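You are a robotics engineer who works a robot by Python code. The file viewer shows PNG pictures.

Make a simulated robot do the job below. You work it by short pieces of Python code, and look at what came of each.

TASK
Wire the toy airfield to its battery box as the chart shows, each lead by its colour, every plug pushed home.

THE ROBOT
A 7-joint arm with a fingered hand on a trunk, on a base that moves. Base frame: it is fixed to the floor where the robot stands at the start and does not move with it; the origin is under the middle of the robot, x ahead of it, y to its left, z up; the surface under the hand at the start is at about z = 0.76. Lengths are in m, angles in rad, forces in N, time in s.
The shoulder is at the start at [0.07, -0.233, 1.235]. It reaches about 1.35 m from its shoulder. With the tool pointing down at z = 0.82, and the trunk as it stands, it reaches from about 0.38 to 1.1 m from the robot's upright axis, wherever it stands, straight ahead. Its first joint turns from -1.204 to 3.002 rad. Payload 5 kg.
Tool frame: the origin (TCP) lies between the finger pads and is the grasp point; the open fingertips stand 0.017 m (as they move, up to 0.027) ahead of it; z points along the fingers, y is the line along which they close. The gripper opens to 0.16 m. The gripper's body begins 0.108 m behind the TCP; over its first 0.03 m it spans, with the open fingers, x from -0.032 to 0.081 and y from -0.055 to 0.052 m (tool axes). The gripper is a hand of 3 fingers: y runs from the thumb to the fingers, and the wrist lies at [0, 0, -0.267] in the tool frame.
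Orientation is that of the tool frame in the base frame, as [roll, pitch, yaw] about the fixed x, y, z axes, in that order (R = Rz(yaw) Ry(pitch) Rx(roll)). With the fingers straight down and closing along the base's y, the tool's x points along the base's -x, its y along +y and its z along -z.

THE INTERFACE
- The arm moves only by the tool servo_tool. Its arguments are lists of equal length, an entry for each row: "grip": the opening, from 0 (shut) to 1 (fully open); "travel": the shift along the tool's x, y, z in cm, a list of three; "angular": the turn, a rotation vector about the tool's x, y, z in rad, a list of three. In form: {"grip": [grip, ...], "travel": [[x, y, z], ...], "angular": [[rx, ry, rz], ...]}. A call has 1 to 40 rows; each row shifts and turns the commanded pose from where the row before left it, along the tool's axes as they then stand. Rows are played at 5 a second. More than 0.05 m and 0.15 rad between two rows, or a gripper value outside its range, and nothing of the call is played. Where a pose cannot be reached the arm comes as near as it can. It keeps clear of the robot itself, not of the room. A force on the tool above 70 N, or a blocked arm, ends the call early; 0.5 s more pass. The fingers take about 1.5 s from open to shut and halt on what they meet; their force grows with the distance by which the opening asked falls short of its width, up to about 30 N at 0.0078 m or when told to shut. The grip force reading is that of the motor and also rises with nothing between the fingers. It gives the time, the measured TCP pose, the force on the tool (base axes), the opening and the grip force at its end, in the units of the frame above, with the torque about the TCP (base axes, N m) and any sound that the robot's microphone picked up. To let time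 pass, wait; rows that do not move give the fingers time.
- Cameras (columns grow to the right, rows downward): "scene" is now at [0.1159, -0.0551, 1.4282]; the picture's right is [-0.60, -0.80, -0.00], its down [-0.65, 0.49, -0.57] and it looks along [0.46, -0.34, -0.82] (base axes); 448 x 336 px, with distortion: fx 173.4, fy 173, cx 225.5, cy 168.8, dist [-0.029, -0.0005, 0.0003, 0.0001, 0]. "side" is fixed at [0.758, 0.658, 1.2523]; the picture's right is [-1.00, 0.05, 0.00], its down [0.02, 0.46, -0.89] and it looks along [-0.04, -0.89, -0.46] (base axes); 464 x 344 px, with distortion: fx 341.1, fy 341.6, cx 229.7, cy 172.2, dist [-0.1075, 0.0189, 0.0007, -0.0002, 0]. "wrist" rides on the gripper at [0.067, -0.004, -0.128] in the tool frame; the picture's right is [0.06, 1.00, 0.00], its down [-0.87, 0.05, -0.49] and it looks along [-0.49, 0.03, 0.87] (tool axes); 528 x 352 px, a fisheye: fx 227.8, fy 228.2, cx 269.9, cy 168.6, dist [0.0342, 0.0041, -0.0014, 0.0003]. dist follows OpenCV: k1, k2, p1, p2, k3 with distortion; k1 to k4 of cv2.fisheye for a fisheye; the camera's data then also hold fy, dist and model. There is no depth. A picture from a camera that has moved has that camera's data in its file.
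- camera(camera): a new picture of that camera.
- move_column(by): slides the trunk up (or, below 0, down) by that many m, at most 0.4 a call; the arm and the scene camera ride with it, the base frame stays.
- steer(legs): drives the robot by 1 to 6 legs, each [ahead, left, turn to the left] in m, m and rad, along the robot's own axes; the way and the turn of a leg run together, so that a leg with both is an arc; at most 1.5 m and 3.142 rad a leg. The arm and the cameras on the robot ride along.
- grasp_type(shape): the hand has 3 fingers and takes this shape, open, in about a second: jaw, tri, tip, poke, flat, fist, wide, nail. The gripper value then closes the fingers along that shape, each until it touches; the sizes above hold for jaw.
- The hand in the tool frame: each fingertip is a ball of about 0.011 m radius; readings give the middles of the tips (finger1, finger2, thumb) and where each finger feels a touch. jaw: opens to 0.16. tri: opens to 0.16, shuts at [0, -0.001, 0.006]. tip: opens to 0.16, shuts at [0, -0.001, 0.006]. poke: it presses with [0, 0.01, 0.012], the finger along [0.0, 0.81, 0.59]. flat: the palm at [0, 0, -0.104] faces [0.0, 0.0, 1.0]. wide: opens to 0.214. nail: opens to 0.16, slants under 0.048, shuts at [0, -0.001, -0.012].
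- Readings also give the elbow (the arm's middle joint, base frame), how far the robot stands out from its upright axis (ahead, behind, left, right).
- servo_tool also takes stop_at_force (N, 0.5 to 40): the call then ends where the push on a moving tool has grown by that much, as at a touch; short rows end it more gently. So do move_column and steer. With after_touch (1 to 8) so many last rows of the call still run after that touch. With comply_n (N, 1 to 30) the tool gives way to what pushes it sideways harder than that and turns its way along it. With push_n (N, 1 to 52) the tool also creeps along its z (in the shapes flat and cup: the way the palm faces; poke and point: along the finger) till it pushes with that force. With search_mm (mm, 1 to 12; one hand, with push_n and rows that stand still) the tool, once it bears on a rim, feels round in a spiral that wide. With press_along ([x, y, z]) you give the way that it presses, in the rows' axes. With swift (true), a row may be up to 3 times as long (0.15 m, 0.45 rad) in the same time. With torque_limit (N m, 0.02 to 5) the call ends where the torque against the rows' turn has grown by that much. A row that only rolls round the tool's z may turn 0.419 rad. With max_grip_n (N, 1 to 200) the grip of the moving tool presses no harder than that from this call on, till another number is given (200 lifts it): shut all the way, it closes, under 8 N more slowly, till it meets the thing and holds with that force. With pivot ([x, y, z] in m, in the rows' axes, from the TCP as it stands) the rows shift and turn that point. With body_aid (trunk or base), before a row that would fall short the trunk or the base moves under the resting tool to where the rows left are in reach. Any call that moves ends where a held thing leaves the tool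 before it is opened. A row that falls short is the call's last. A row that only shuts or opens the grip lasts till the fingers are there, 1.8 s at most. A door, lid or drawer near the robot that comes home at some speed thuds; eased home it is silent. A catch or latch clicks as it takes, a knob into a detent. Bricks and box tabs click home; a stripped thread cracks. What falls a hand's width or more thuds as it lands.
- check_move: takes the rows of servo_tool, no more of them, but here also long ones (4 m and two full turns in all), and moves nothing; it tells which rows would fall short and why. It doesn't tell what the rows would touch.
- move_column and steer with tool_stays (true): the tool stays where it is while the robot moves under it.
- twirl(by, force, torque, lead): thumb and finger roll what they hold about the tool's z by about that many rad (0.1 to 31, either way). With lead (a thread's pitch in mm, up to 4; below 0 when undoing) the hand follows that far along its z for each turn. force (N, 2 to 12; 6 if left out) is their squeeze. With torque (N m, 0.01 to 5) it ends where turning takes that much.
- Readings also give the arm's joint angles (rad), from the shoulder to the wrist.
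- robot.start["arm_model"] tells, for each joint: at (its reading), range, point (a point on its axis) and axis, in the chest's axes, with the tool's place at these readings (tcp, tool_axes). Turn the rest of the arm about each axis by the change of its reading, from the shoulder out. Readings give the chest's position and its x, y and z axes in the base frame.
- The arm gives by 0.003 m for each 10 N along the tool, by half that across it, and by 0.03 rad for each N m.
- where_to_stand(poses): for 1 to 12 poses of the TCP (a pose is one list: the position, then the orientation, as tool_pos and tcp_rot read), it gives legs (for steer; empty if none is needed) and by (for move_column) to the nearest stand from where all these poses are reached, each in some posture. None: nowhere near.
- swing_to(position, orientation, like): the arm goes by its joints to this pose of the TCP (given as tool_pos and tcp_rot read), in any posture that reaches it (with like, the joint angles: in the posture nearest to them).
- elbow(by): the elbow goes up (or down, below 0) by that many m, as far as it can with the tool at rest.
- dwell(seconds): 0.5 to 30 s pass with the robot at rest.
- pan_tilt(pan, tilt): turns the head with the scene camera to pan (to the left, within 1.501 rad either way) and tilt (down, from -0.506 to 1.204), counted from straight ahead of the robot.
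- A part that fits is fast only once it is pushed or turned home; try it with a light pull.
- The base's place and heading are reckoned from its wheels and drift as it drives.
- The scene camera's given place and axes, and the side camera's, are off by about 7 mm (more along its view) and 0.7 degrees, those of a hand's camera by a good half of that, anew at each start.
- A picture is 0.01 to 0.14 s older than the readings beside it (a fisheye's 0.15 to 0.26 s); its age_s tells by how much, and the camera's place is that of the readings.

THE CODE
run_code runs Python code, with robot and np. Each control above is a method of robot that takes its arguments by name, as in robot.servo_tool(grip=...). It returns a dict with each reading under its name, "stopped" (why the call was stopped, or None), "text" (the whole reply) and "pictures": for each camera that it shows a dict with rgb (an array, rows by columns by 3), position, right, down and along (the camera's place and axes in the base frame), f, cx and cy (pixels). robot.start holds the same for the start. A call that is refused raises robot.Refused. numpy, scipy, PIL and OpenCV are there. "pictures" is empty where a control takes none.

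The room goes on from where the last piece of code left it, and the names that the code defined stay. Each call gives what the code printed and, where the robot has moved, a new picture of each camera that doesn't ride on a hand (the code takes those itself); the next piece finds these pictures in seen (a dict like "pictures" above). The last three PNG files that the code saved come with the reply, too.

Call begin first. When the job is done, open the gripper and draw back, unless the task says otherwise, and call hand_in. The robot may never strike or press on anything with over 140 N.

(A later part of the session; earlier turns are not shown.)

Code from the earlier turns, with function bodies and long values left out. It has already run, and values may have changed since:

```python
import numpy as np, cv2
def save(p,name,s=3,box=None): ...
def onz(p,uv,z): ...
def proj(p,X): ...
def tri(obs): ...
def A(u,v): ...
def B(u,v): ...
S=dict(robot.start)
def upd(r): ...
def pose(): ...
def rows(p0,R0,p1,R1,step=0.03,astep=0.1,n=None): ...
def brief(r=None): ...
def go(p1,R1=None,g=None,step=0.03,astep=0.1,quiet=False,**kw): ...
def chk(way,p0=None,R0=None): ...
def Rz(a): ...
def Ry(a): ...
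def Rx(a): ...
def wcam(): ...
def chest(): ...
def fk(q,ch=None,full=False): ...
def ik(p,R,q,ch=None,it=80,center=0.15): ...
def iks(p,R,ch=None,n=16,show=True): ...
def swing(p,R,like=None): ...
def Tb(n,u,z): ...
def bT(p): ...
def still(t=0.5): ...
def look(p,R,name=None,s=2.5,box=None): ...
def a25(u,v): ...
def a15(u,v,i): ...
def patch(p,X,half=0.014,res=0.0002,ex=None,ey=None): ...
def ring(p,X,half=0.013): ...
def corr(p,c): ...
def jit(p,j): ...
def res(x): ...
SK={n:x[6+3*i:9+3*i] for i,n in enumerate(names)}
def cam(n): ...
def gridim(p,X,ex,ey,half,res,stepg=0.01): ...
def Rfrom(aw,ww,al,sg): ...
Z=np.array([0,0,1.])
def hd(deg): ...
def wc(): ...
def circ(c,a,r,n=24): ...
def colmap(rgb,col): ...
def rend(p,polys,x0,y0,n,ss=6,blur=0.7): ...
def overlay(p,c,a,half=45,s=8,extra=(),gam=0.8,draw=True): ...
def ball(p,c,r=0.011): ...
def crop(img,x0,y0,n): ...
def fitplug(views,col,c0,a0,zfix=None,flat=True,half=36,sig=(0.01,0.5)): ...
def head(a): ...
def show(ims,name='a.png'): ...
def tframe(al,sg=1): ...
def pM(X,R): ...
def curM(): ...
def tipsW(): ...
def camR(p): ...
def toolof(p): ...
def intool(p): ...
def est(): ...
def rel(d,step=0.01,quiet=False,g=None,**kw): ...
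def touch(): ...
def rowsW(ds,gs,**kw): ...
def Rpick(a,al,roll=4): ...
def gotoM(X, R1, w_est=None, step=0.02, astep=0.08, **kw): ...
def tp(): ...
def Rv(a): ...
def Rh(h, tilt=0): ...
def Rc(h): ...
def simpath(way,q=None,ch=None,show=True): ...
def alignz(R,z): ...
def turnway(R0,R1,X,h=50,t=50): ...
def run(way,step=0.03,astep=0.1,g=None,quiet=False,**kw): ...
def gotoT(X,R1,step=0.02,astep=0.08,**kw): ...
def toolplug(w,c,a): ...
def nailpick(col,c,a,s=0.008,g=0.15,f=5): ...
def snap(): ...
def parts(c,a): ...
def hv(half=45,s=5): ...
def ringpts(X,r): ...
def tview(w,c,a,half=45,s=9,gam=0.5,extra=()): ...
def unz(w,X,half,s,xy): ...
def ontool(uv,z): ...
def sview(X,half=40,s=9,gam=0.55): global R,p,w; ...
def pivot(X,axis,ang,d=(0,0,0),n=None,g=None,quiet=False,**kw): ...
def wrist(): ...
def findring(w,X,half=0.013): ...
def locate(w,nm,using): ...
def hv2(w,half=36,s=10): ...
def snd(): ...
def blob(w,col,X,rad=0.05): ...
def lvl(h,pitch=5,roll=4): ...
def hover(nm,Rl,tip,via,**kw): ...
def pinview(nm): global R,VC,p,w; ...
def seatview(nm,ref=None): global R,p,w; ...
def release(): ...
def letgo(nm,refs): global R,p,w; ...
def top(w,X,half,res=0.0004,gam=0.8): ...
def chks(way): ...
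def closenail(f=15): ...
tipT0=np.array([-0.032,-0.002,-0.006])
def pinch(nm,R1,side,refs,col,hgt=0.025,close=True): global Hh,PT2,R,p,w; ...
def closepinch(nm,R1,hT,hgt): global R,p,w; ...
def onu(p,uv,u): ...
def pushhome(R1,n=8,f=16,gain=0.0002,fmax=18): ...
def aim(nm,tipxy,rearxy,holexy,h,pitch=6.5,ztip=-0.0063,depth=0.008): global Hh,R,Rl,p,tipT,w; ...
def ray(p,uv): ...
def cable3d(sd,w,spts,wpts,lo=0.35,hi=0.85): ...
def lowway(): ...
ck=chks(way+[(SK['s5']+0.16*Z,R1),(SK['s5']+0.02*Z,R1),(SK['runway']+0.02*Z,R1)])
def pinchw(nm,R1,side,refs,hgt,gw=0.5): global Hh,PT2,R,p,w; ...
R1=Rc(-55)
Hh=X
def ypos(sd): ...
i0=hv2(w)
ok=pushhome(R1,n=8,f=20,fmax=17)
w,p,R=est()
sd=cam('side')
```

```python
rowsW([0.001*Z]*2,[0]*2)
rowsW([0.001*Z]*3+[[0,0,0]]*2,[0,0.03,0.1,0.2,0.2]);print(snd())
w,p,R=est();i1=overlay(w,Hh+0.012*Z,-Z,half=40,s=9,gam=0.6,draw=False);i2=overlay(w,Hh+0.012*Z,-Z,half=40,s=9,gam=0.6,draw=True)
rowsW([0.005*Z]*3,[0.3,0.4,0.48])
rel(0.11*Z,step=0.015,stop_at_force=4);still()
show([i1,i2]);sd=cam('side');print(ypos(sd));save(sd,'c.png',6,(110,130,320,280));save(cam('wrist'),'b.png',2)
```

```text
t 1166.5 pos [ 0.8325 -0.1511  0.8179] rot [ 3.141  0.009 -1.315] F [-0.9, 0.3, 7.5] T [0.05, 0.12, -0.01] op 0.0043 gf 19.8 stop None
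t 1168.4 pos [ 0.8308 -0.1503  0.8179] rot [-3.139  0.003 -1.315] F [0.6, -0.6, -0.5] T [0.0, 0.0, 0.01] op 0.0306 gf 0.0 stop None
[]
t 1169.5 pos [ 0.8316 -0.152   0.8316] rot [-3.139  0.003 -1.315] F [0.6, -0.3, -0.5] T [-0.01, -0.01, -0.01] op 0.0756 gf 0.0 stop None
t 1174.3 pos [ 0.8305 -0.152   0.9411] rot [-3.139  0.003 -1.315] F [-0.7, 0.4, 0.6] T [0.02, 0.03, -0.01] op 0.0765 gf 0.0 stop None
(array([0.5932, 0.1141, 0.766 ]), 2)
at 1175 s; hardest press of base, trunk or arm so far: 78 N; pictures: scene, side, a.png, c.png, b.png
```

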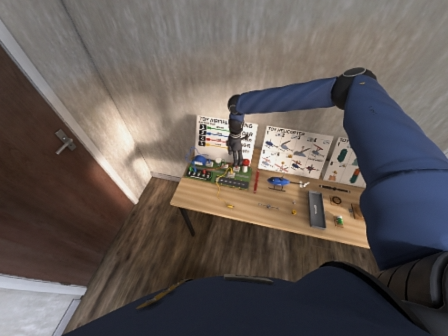

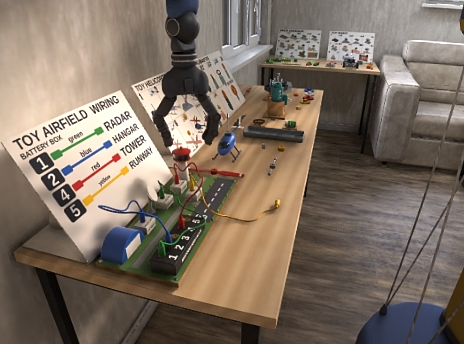

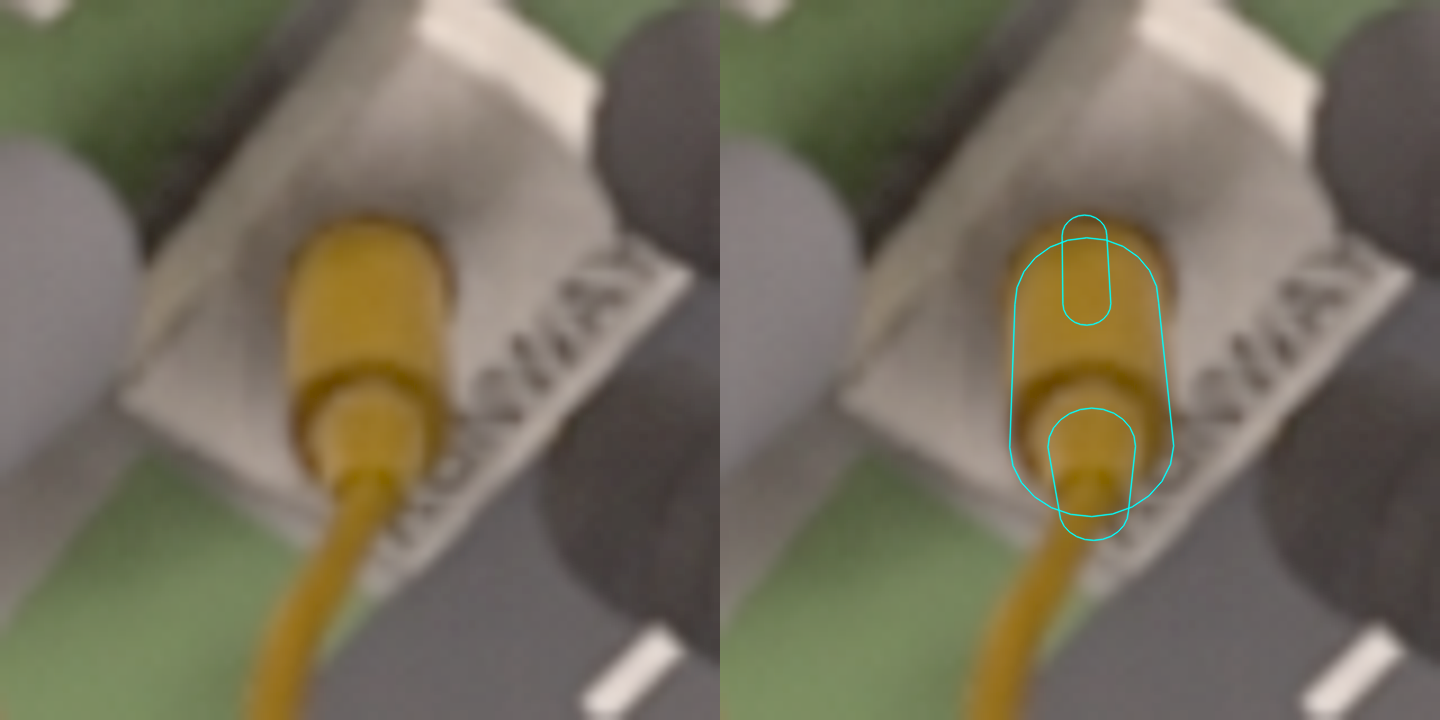

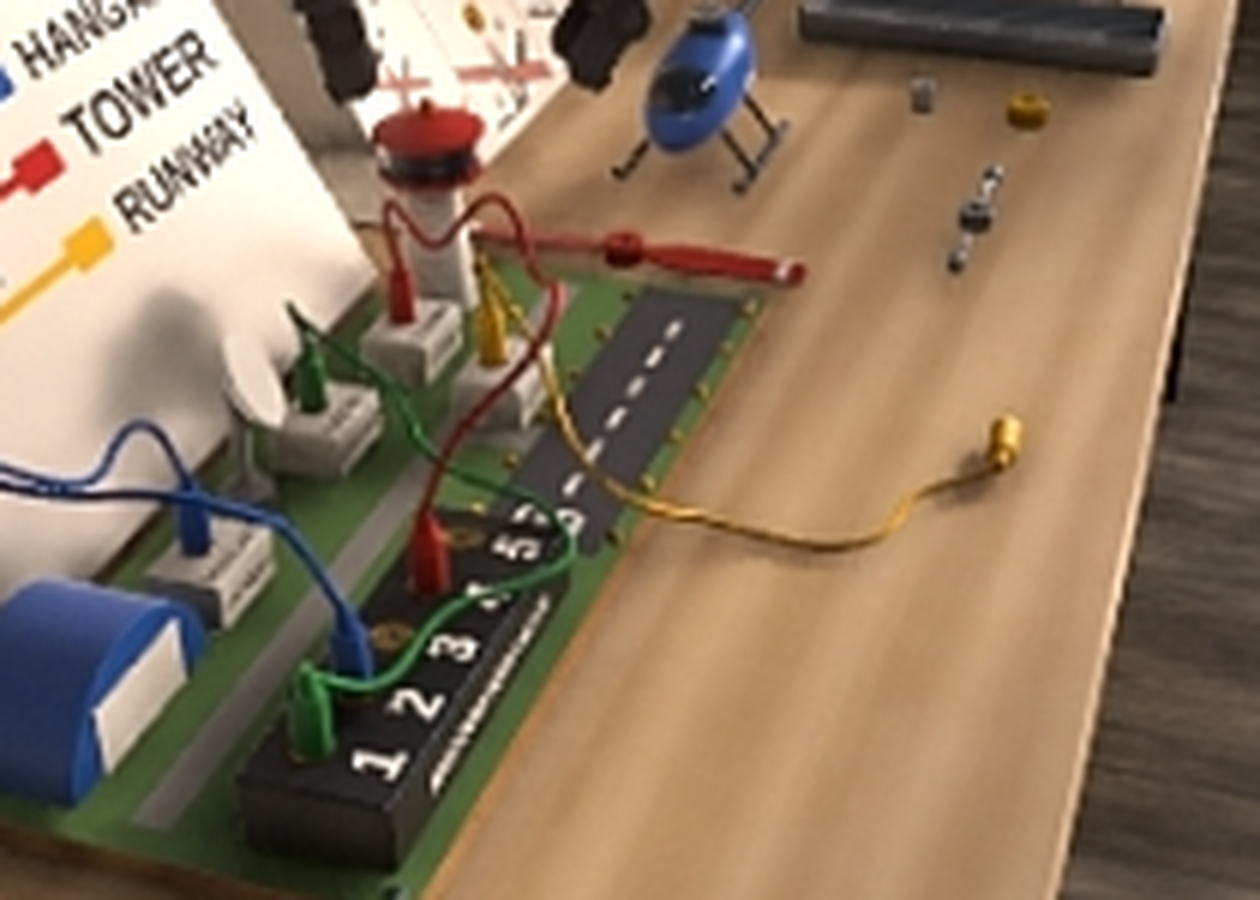

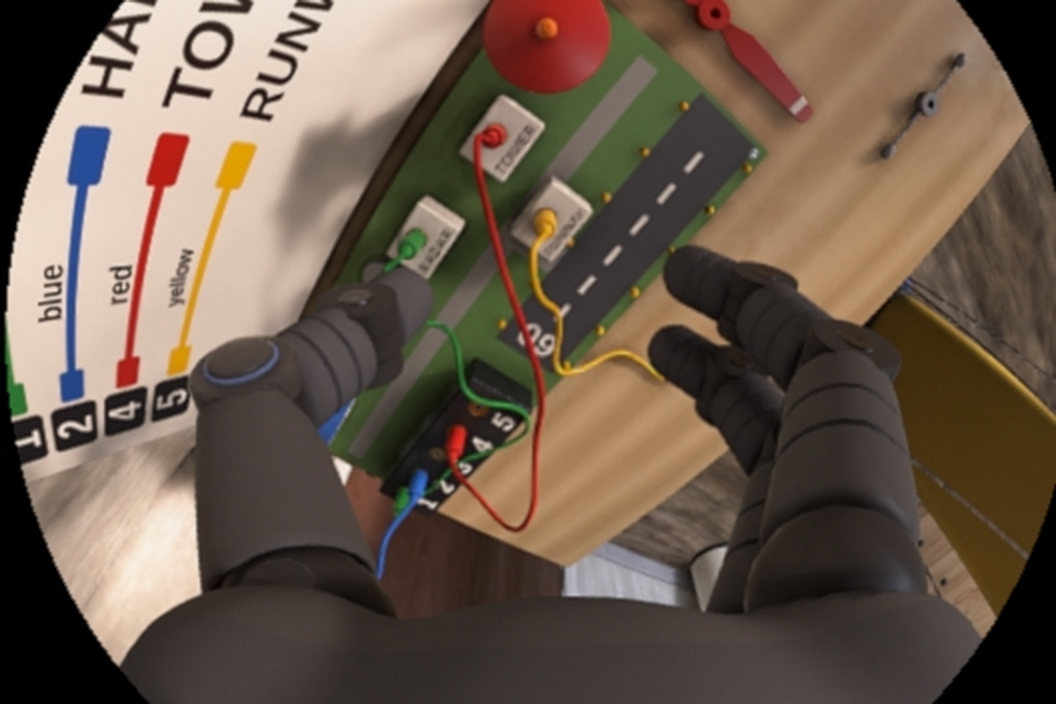

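```python
R1=Rc(-90)
run([(Tb(.70,.15,.94),Rc(-75)),(Tb(.61,.16,.92),R1),(Tb(.60,.155,.86),R1)],g=0.45,quiet=True);still()
w,p,R=est();c2,a2=blob(w,'yellow',Tb(.60,.11,.766),rad=0.03);c2,a2=fitplug([w],'yellow',c2,a2,zfix=0.766);print(bT(c2),head(a2))
show([overlay(w,c2,a2,half=40,s=9,gam=0.7),cv2.resize(top(w,Tb(.61,.14,.764),0.09),(720,720))])
save(w,'b.png',2)
```

```text
[0.6001 0.1034 0.766 ] -88.61549171681595
at 1178 s; hardest press of base, trunk or arm so far: 78 N; pictures: scene, side, a.png, b.png
```

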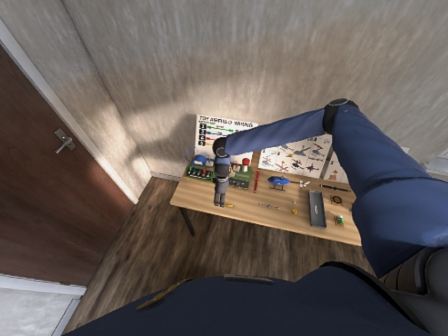

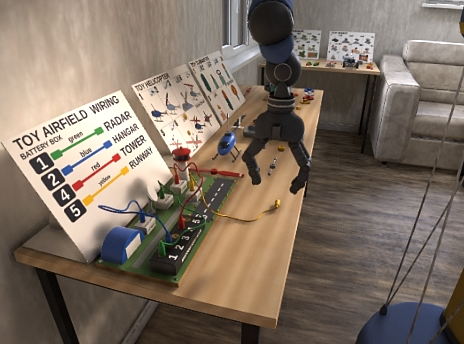

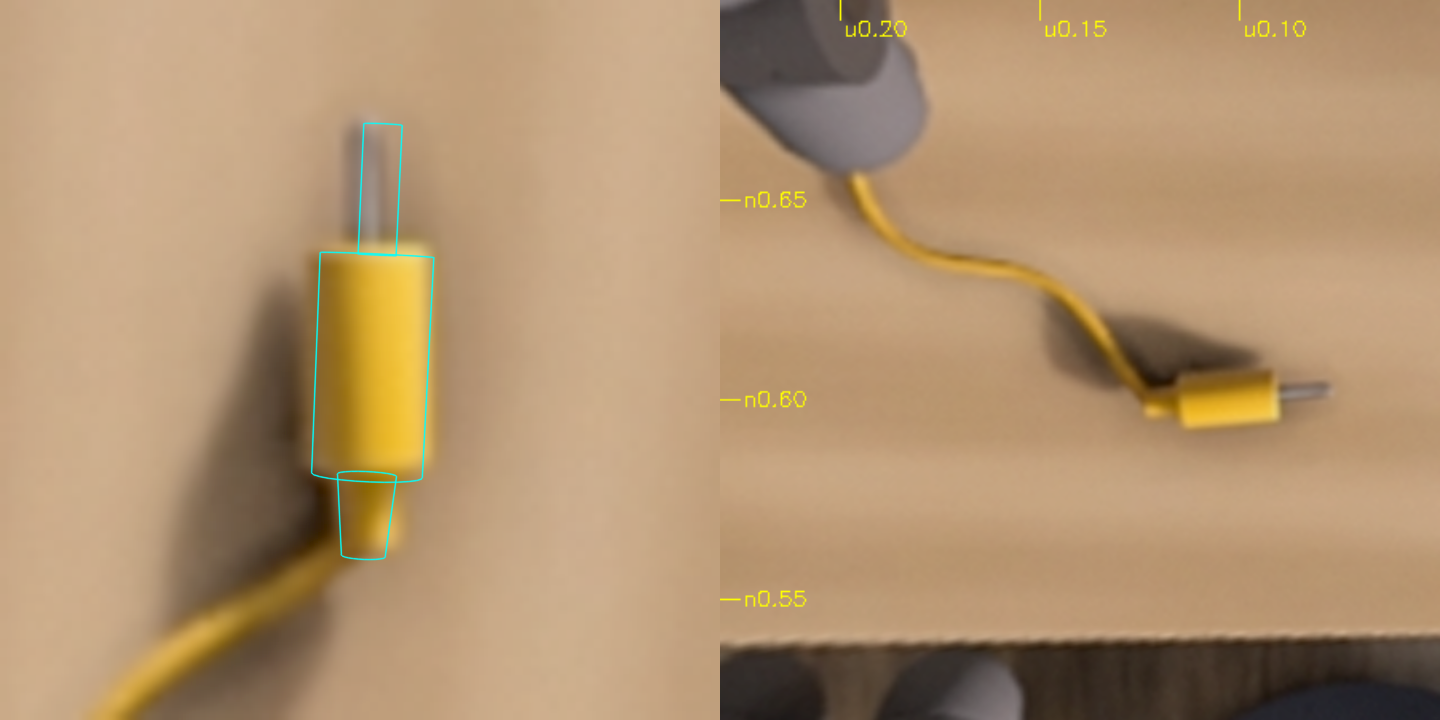

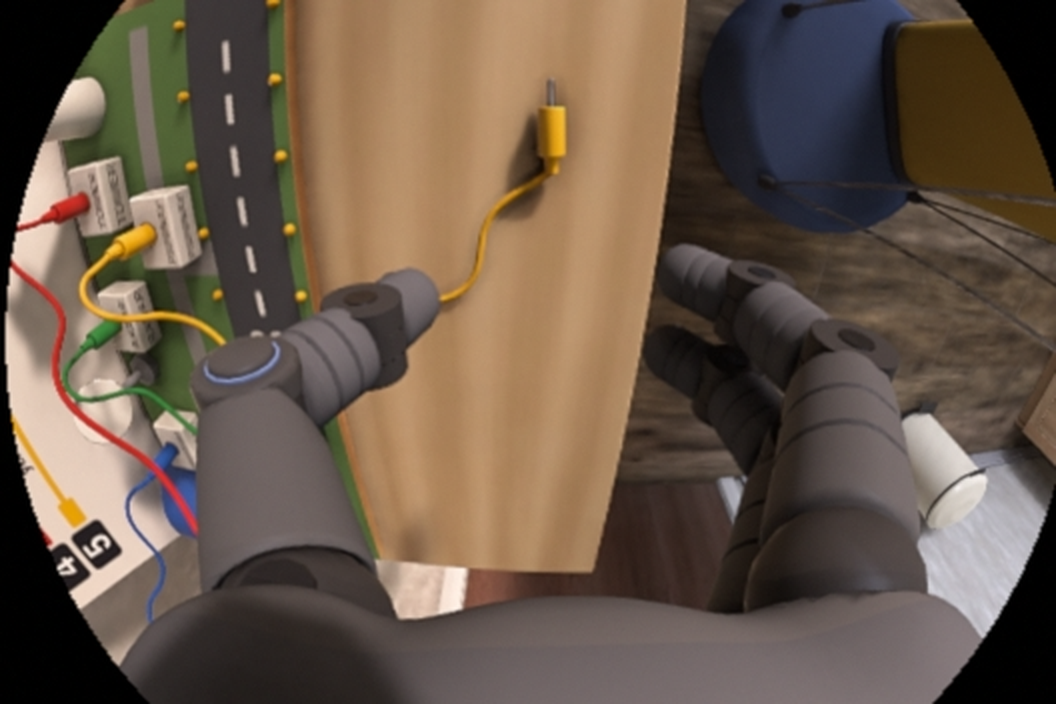

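```python
def nailpick(col,c,a,s=0.008,g=0.15,f=5,dy=0):
    def tgt(c,a,z):
        a_=hd(head(a)+dy);R1=Rv(a_);X=c-a_*s+R1[:,1]*0.001;X[2]=z;return X,R1
    X,R1=tgt(c,a,0.776);gotoT(X,R1,step=0.01,astep=0.05,g=g,quiet=True);still()
    w,p,R=est();c,a=fitplug([w],col,c,a,zfix=0.766);print('plug',bT(c),head(a),toolplug(w,c,a))
    X,R1=tgt(c,a,0.765);gotoT(X,R1,step=0.004,astep=0.03,quiet=True);still()
    w,p,R=est();c,a=fitplug([w],col,c,a,zfix=0.766);print('plug',bT(c),head(a),toolplug(w,c,a));i1=overlay(w,c,a,half=50,s=7,gam=0.6)
    rowsW([[0,0,0]]*6,[g]*6,push_n=3);tp()
    return c,a,i1
go(Tb(.59,.20,.93),g=0.2,quiet=True);go(Tb(.57,.23,.95),quiet=True)
swing(Tb(.57,.23,.92),Rh(25,60),like=[0.33,0.32,-1.1,1.97,0.62,-1.56,2.0])
upd(robot.grasp_type(shape='nail'))
rowsW([[0,0,0]]*6,[0.16]*6,max_grip_n=15)
R1=Rv(hd(-96));Rl=lvl(45,5,6)
X=c2-a2*0.008;X[2]=0.80
def lowway2(): return [(Tb(.63,.20,.87),Rl),(Tb(.67,.27,.828)-Rl@tipT0,Rl),(Tb(.735,.268,.82)-Rl@tipT0,Rl),(SK['s5']+0.017*Z-Rl@tipT0,Rl),(SK['s5']+0.011*Z-Rl@tipT0,Rl)]
way=[(X+0.05*Z,R1),(X,R1),(X-0.041*Z,R1),(X+0.02*Z,R1)]+lowway2()+[(SK['s5']-0.008*Z-Rl@tipT0,Rl)]
ck=chks(way);print(ck);assert 'every row' in ck[1]
run([(X+0.05*Z,R1),(X,R1)],step=0.025);still()
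w,p,R=est();c2,a2=blob(w,'yellow',c2,rad=0.022);c2,a2=fitplug([w],'yellow',c2,a2,zfix=0.766);print(bT(c2),head(a2))
show([overlay(w,c2,a2,half=50,s=7,gam=0.6)]);save(cam('side'),'b.png',5,(110,130,350,310))
```

```text
t 1186.2 pos [0.6139 0.0222 0.9196] rot [-3.139 -0.523  0.088] F [-0.1, 0.0, -0.4] T [-0.01, 0.01, 0.01] op 0.0323 gf 0.1 stop None
[0.356, 0.414, -1.134, 2.101, 0.644, -1.627, 2.026] [0.2707, -0.4282, 1.025]
t 1190.6 pos [0.6142 0.022  0.9192] rot [-3.137 -0.522  0.089] F [0.3, 1.0, 0.0] T [0.06, -0.03, 0.01] op 0.0262 gf 0.1 stop None
(18, "would fall short: row 9, 10, 11, 12, 13, 14, 15, 16, 17, 18 (row 9: the arm would meet the robot's body; short by 0.011 m and 0.157 rad; another postu")
Traceback (most recent call last):
  File "code186", line 18, in <module>
    ck=chks(way);print(ck);assert 'every row' in ck[1]
                                  ^^^^^^^^^^^^^^^^^^^^
AssertionError
at 1191 s; hardest press of base, trunk or arm so far: 78 N; pictures: scene, side
```

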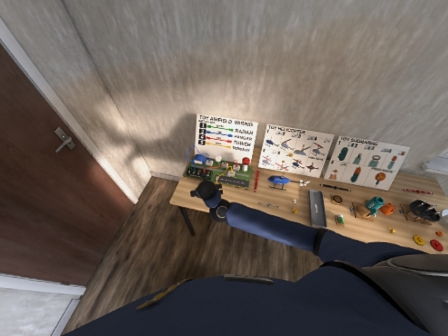

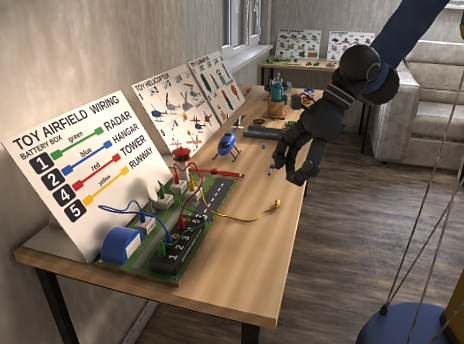

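```python
pre=[(X+0.05*Z,R1),(X,R1),(X-0.041*Z,R1),(X+0.02*Z,R1)]
tail=[(Tb(.735,.268,.82)-Rl@tipT0,Rl),(SK['s5']+0.017*Z-Rl@tipT0,Rl),(SK['s5']+0.011*Z-Rl@tipT0,Rl),(SK['s5']-0.008*Z-Rl@tipT0,Rl)]
opts={'a':[(Tb(.68,.27,.865),Rl)],
      'b':[(Tb(.64,.22,.85),Rh(55,60)),(Tb(.68,.27,.862),Rl)],
      'c':[(Tb(.64,.22,.85),Rh(45,70)),(Tb(.69,.27,.862),Rl)],
      'd':[(Tb(.65,.25,.85),Rc(50)),(Tb(.68,.28,.862),Rl)]}
for k,v in opts.items(): print(k,chks(pre+v+tail))
```

```text
a (17, "would fall short: row 9, 10, 11, 12, 13, 14, 15, 16, 17 (row 9: the arm would meet the robot's body; short by 0.02 m and 0.175 rad; another posture of")
b (18, "would fall short: row 10, 11, 12, 13, 14, 15, 16, 17, 18 (row 10: the arm would meet the robot's body; short by 0.039 m and 0.227 rad; another posture")
c (18, "would fall short: row 13 (row 13: the arm would meet the robot's body; short by 0.017 m and 0.262 rad; another posture of the arm reaches the last pos")
d (18, 'every row is in reach')
at 1191 s; hardest press of base, trunk or arm so far: 78 N; pictures: scene, side
```

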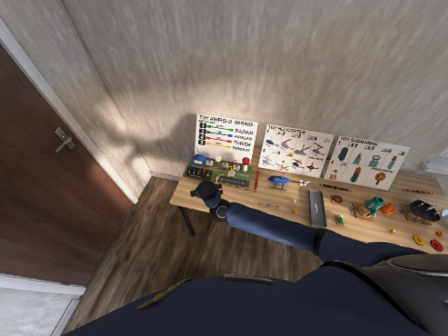

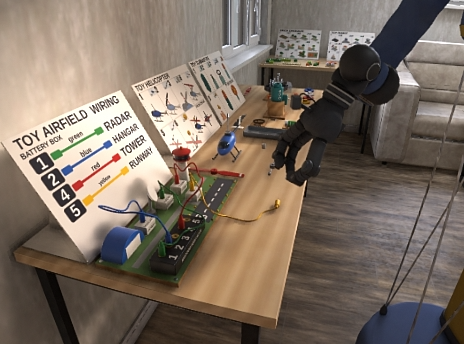

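```python
run([(X+0.05*Z,R1),(X,R1)],step=0.025);still()
w,p,R=est();c2,a2=blob(w,'yellow',c2,rad=0.022);c2,a2=fitplug([w],'yellow',c2,a2,zfix=0.766);print(bT(c2),head(a2))
show([overlay(w,c2,a2,half=50,s=7,gam=0.6)]);save(cam('side'),'b.png',5,(110,130,350,310))
pre=[(X-0.041*Z,R1),(X+0.02*Z,R1)]
opts={'d':[(Tb(.65,.25,.85),Rc(50)),(Tb(.68,.28,.862),Rl)],
      'e':[(Tb(.65,.27,.85),Rc(35)),(Tb(.685,.29,.862),Rl)],
      'f':[(Tb(.65,.27,.86),Rc(45)),(Tb(.68,.30,.875),Rl)],
      'g':[(Tb(.65,.25,.85),Rc(60)),(Tb(.68,.27,.862),Rl)]}
for k,v in opts.items(): print(k,chks(pre+v+tail))
```

```text
t 1194.2 pos [ 0.6008 -0.1008  0.7998] rot [3.137 0.003 1.116] F [0.2, 0.2, 0.6] T [0.01, 0.01, -0.01] op 0.0262 gf 0.0 stop None
[0.037, 0.093, -0.391, 1.864, 0.312, -1.876, 0.546] [ 0.21 -0.21  0.95]
[0.6008 0.1025 0.766 ] -89.61989006845145
d (13, 'every row is in reach')
e (15, 'every row is in reach')
f (14, 'every row is in reach')
g (13, "would fall short: row 8 (row 8: the arm would meet the robot's body; short by 0.003 m and 0.122 rad; another posture of the arm reaches the last pose;")
at 1195 s; hardest press of base, trunk or arm so far: 78 N; pictures: scene, side, a.png, b.png
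```

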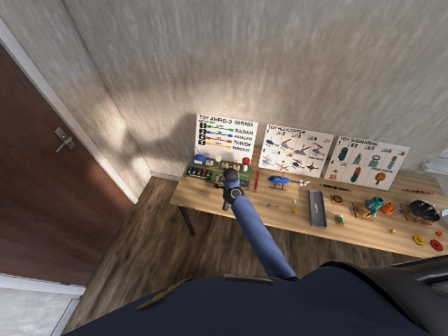

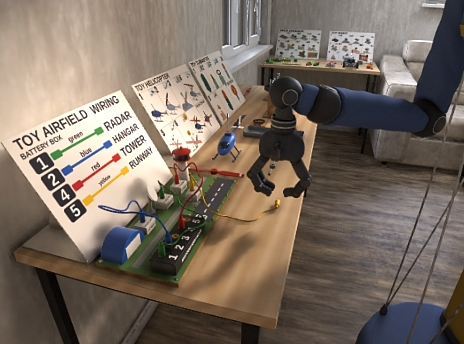

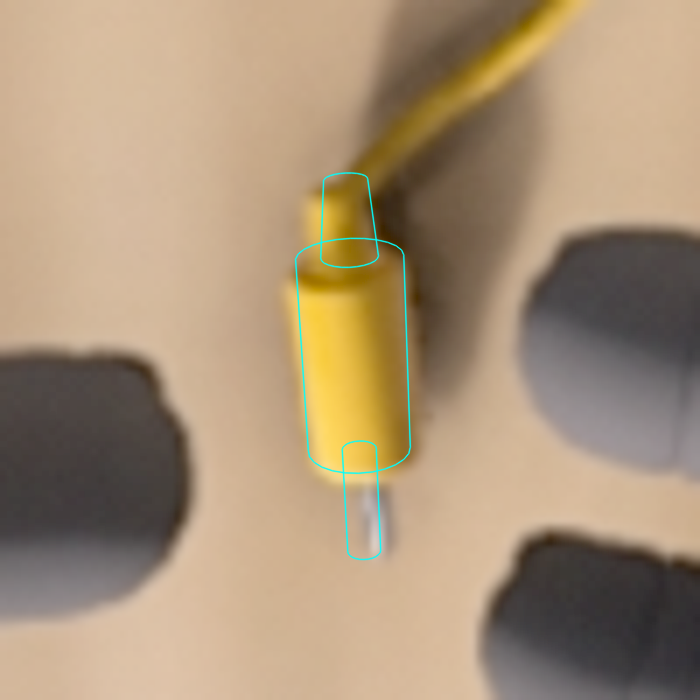

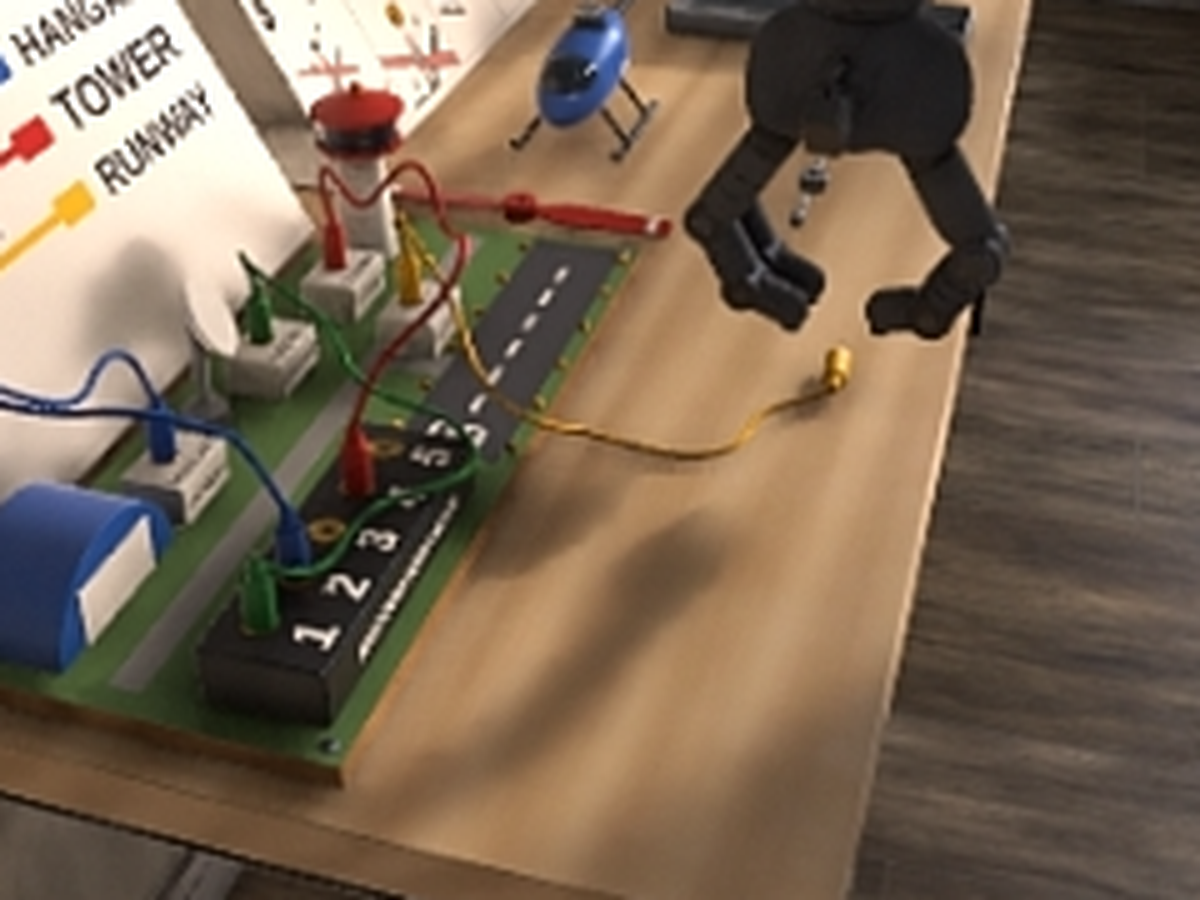

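```python
print(pose())
w=cam('wrist'); save(w,'a.png',2)
save(cam('side'),'b.png',3)
```

```text
(array([ 0.6007, -0.1008,  0.7999]), array([[ 0.4393,  0.8983,  0.0028],
       [ 0.8983, -0.4393, -0.0047],
       [-0.003 ,  0.0046, -1.    ]]))
at 1195 s; hardest press of base, trunk or arm so far: 78 N; pictures: a.png, b.png
```

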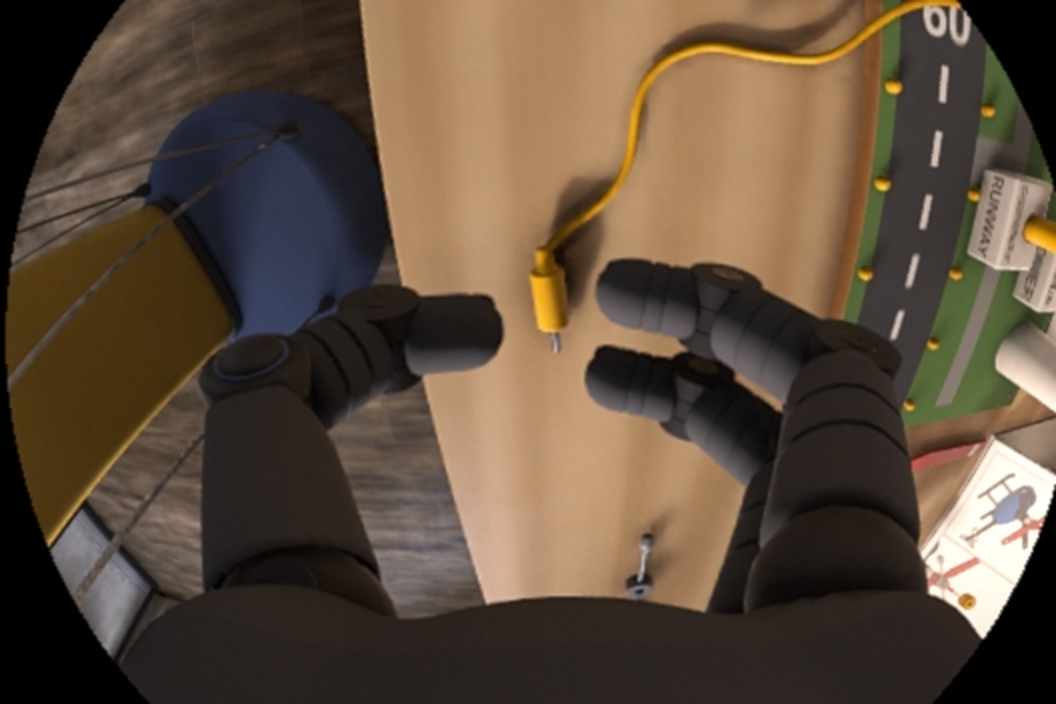

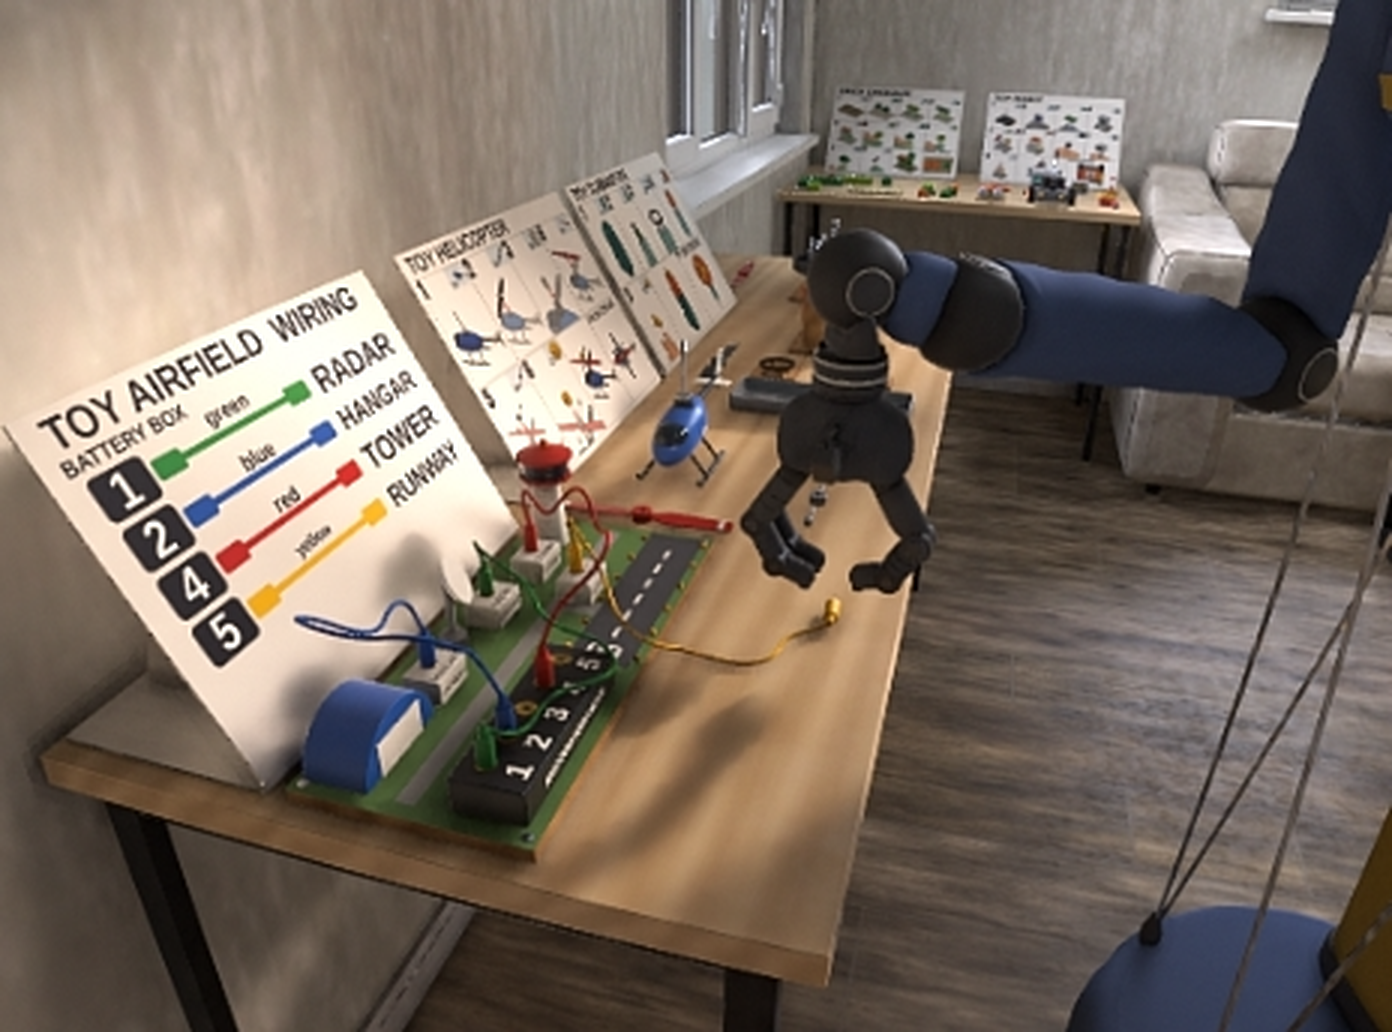

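```python
c2,a2,i1=nailpick('yellow',c2,a2,s=0.0078,dy=-6)
show([i1,hv(45,5)] if hv(45,5).shape[0]==i1.shape[0] else [i1])
```

```text
plug [0.6015 0.1028 0.766 ] -89.95016365515649 (array([-0.0067, -0.0003,  0.0097]), array([-0.9951,  0.0991,  0.0037]))
plug [0.6023 0.1016 0.766 ] -87.93193157462215 (array([-0.009 , -0.0024,  0.0003]), array([-0.9901,  0.1405, -0.002 ]))
t 1199.4 pos [ 0.6042 -0.1021  0.758 ] rot [-3.138 -0.001  1.115] F [0.0, 0.0, 1.1] T [-0.03, 0.03, -0.03] op 0.0248 gf 0.2 stop None
[[0.0149, 0.0227, -0.0124], [-0.0155, 0.0229, -0.0121], [-0.0001, -0.0242, -0.0133]] no touch
at 1199 s; hardest press of base, trunk or arm so far: 78 N; pictures: scene, side, a.png
```

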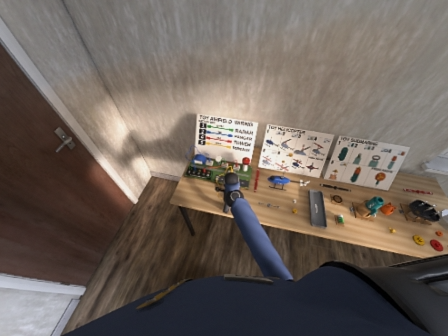

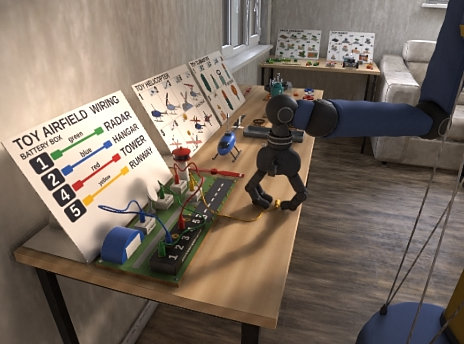

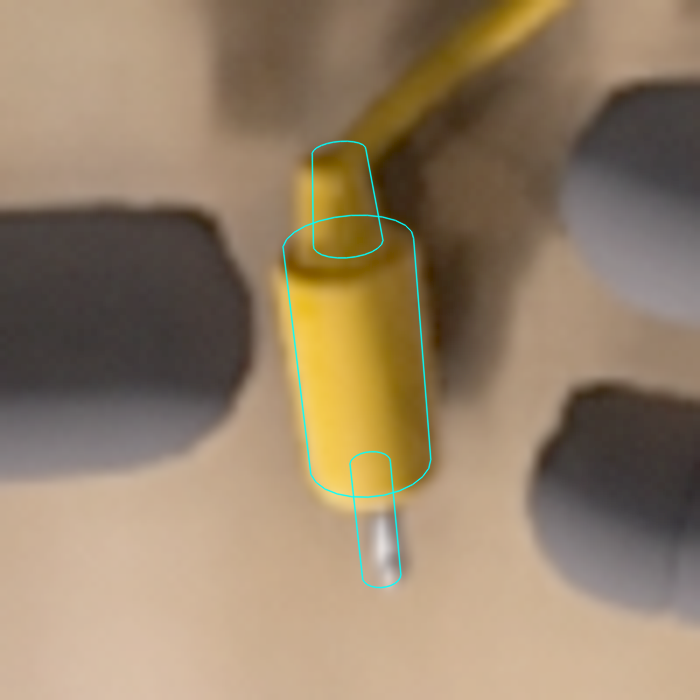

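```python
w,p,R=est();c3,a3=fitplug([w],'yellow',c2,a2,zfix=0.766);print('plug',bT(c3),head(a3),toolplug(w,c3,a3))
show([overlay(w,c3,a3,half=60,s=6,gam=0.6),overlay(w,c3,a3,half=60,s=6,gam=0.6,draw=False)])
save(cam('side'),'b.png',10,(230,160,320,230))
```

```text
plug [0.6024 0.1034 0.766 ] -88.9296861530951 (array([-0.0077, -0.0016, -0.0066]), array([-0.9925,  0.1222, -0.0006]))
at 1199 s; hardest press of base, trunk or arm so far: 78 N; pictures: a.png, b.png
```

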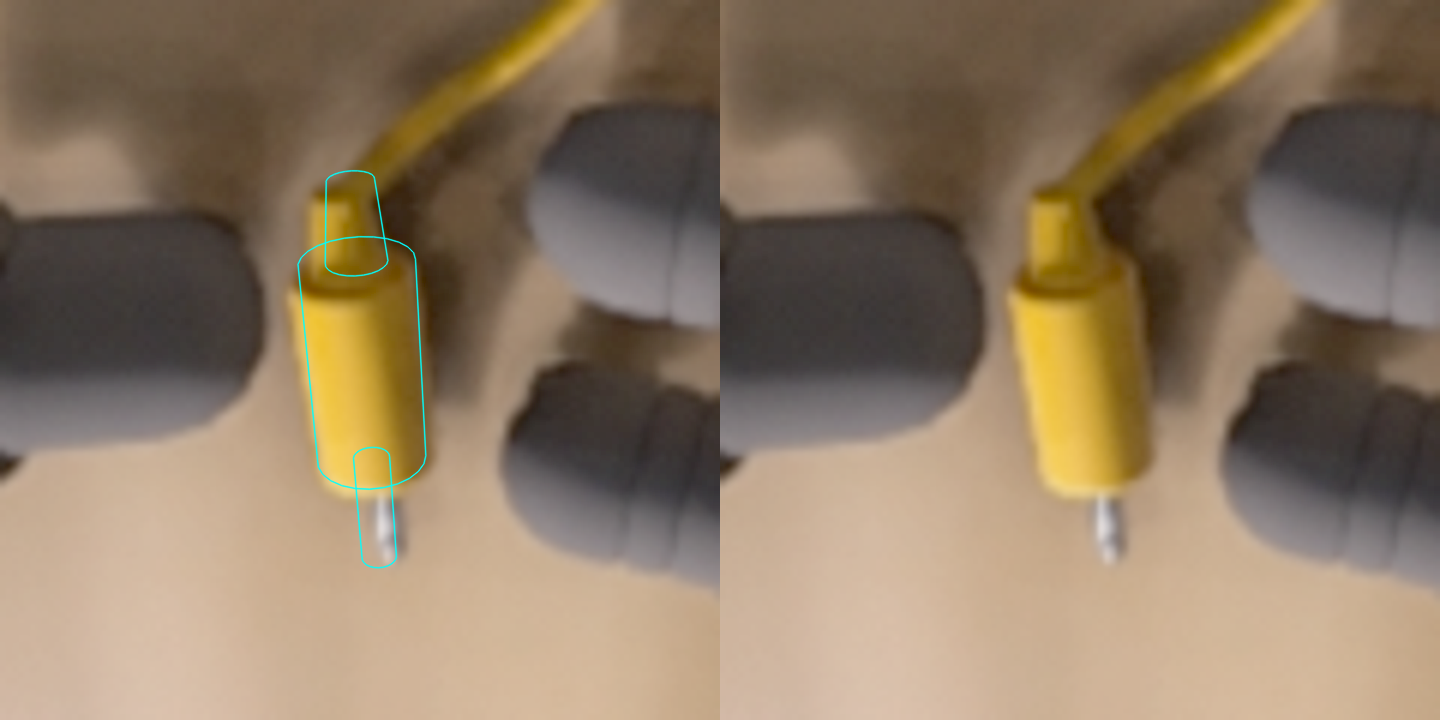

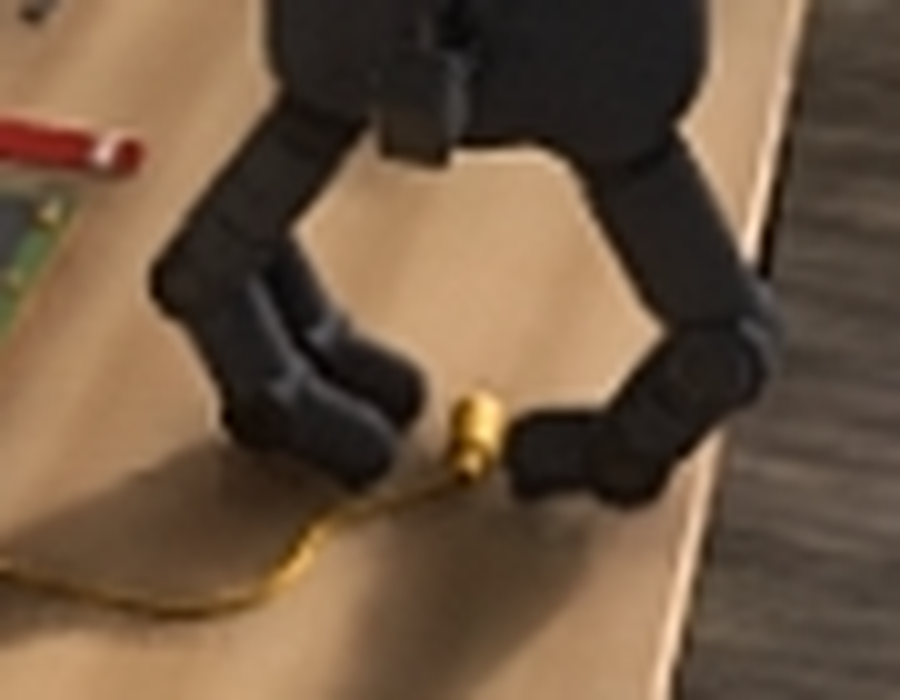

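```python
ims=closenail(15);show(ims)
```

```text
t 1201.4 pos [ 0.6059 -0.1035  0.7596] rot [-3.138 -0.001  1.117] F [0.1, 1.0, 2.3] T [-0.03, -0.03, 0.02] op 0.024 gf 0.1 stop None
[[0.0147, 0.0217, -0.0122], [-0.0142, 0.0213, -0.012], [0.0002, -0.0243, -0.0138]] [[0.0132, 0.0183, -0.0007], [-0.0169, 0.0173, -0.0006], None]
t 1203.7 pos [ 0.6059 -0.1034  0.7591] rot [-3.138 -0.001  1.117] F [-0.1, 0.5, 3.7] T [-0.02, -0.02, 0.02] op 0.0041 gf 15.1 stop None
[[0.0145, 0.0093, -0.0129], [-0.0149, 0.0119, -0.0119], [0.0007, -0.015, -0.0143]] [[0.0101, 0.0022, -0.0082], [-0.0141, 0.0067, -0.0079], [-0.0013, -0.0071, -0.011]]
t 1204.6 pos [ 0.6044 -0.1034  0.7692] rot [-3.138 -0.001  1.115] F [0.6, 0.8, 0.4] T [0.0, 0.0, 0.02] op 0.0023 gf 10.8 stop None
[[0.0155, 0.0086, -0.0119], [-0.015, 0.0111, -0.0119], [0.0007, -0.015, -0.0143]] [[0.0091, 0.0034, -0.0063], [-0.014, 0.0033, -0.0086], [-0.0031, -0.0066, -0.0085]]
at 1205 s; hardest press of base, trunk or arm so far: 78 N; pictures: scene, side, a.png
```

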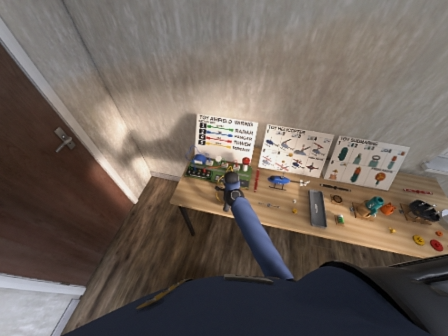

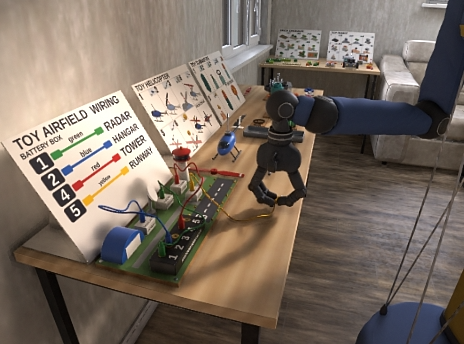

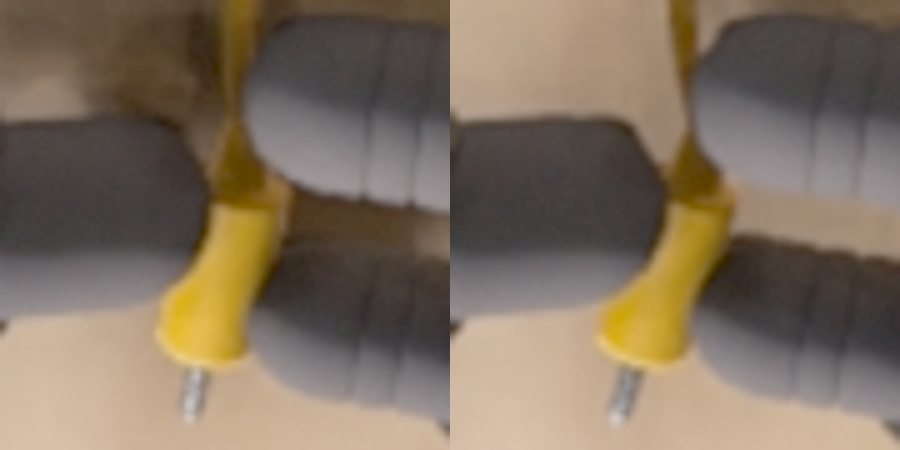

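```python
run([(pose()[0]+0.05*Z,pose()[1])],step=0.025,astep=0.13);tp()
i4=hv(45,5)
if 'touch:' in S['text'] and S['opening']>0.0005 if 'opening' in S else True:
    run(opts['e'],step=0.025,astep=0.13);tp()
    i5=hv(45,5)
    show([i4,i5],'b.png')
    save(cam('side'),'c.png',5,(110,130,330,280))
else:
    show([i4],'b.png')
```

```text
t 1205.7 pos [ 0.6043 -0.1049  0.8176] rot [-3.14  -0.001  1.115] F [0.5, 0.6, 0.2] T [0.02, -0.01, 0.0] op 0.0014 gf 10.2 stop None
[0.047, 0.091, -0.375, 1.887, 0.307, -1.911, 0.534] [ 0.22 -0.21  0.95]
[[0.0156, 0.0066, -0.0127], [-0.015, 0.0111, -0.0119], [0.0007, -0.015, -0.0143]] [[0.0084, 0.0028, -0.0059], [-0.0119, 0.003, -0.0074], [-0.0051, -0.0063, -0.0062]]
t 1210.7 pos [0.7425 0.0405 0.8636] rot [ 2.273 -1.436  1.314] F [-1.0, 0.6, 0.2] T [0.0, 0.03, 0.02] op 0.0 gf 14.8 stop None
[-0.164, 0.03, -0.304, 1.684, -0.133, -0.038, 1.436] [ 0.09 -0.22  0.96]
[[0.0151, 0.0031, -0.0154], [-0.015, 0.0111, -0.0119], [-0.0007, -0.0124, -0.0146]] [None, [-0.0117, 0.0038, -0.0077], [-0.0053, -0.005, -0.0063]]
at 1211 s; hardest press of base, trunk or arm so far: 78 N; pictures: scene, side, b.png, c.png
```

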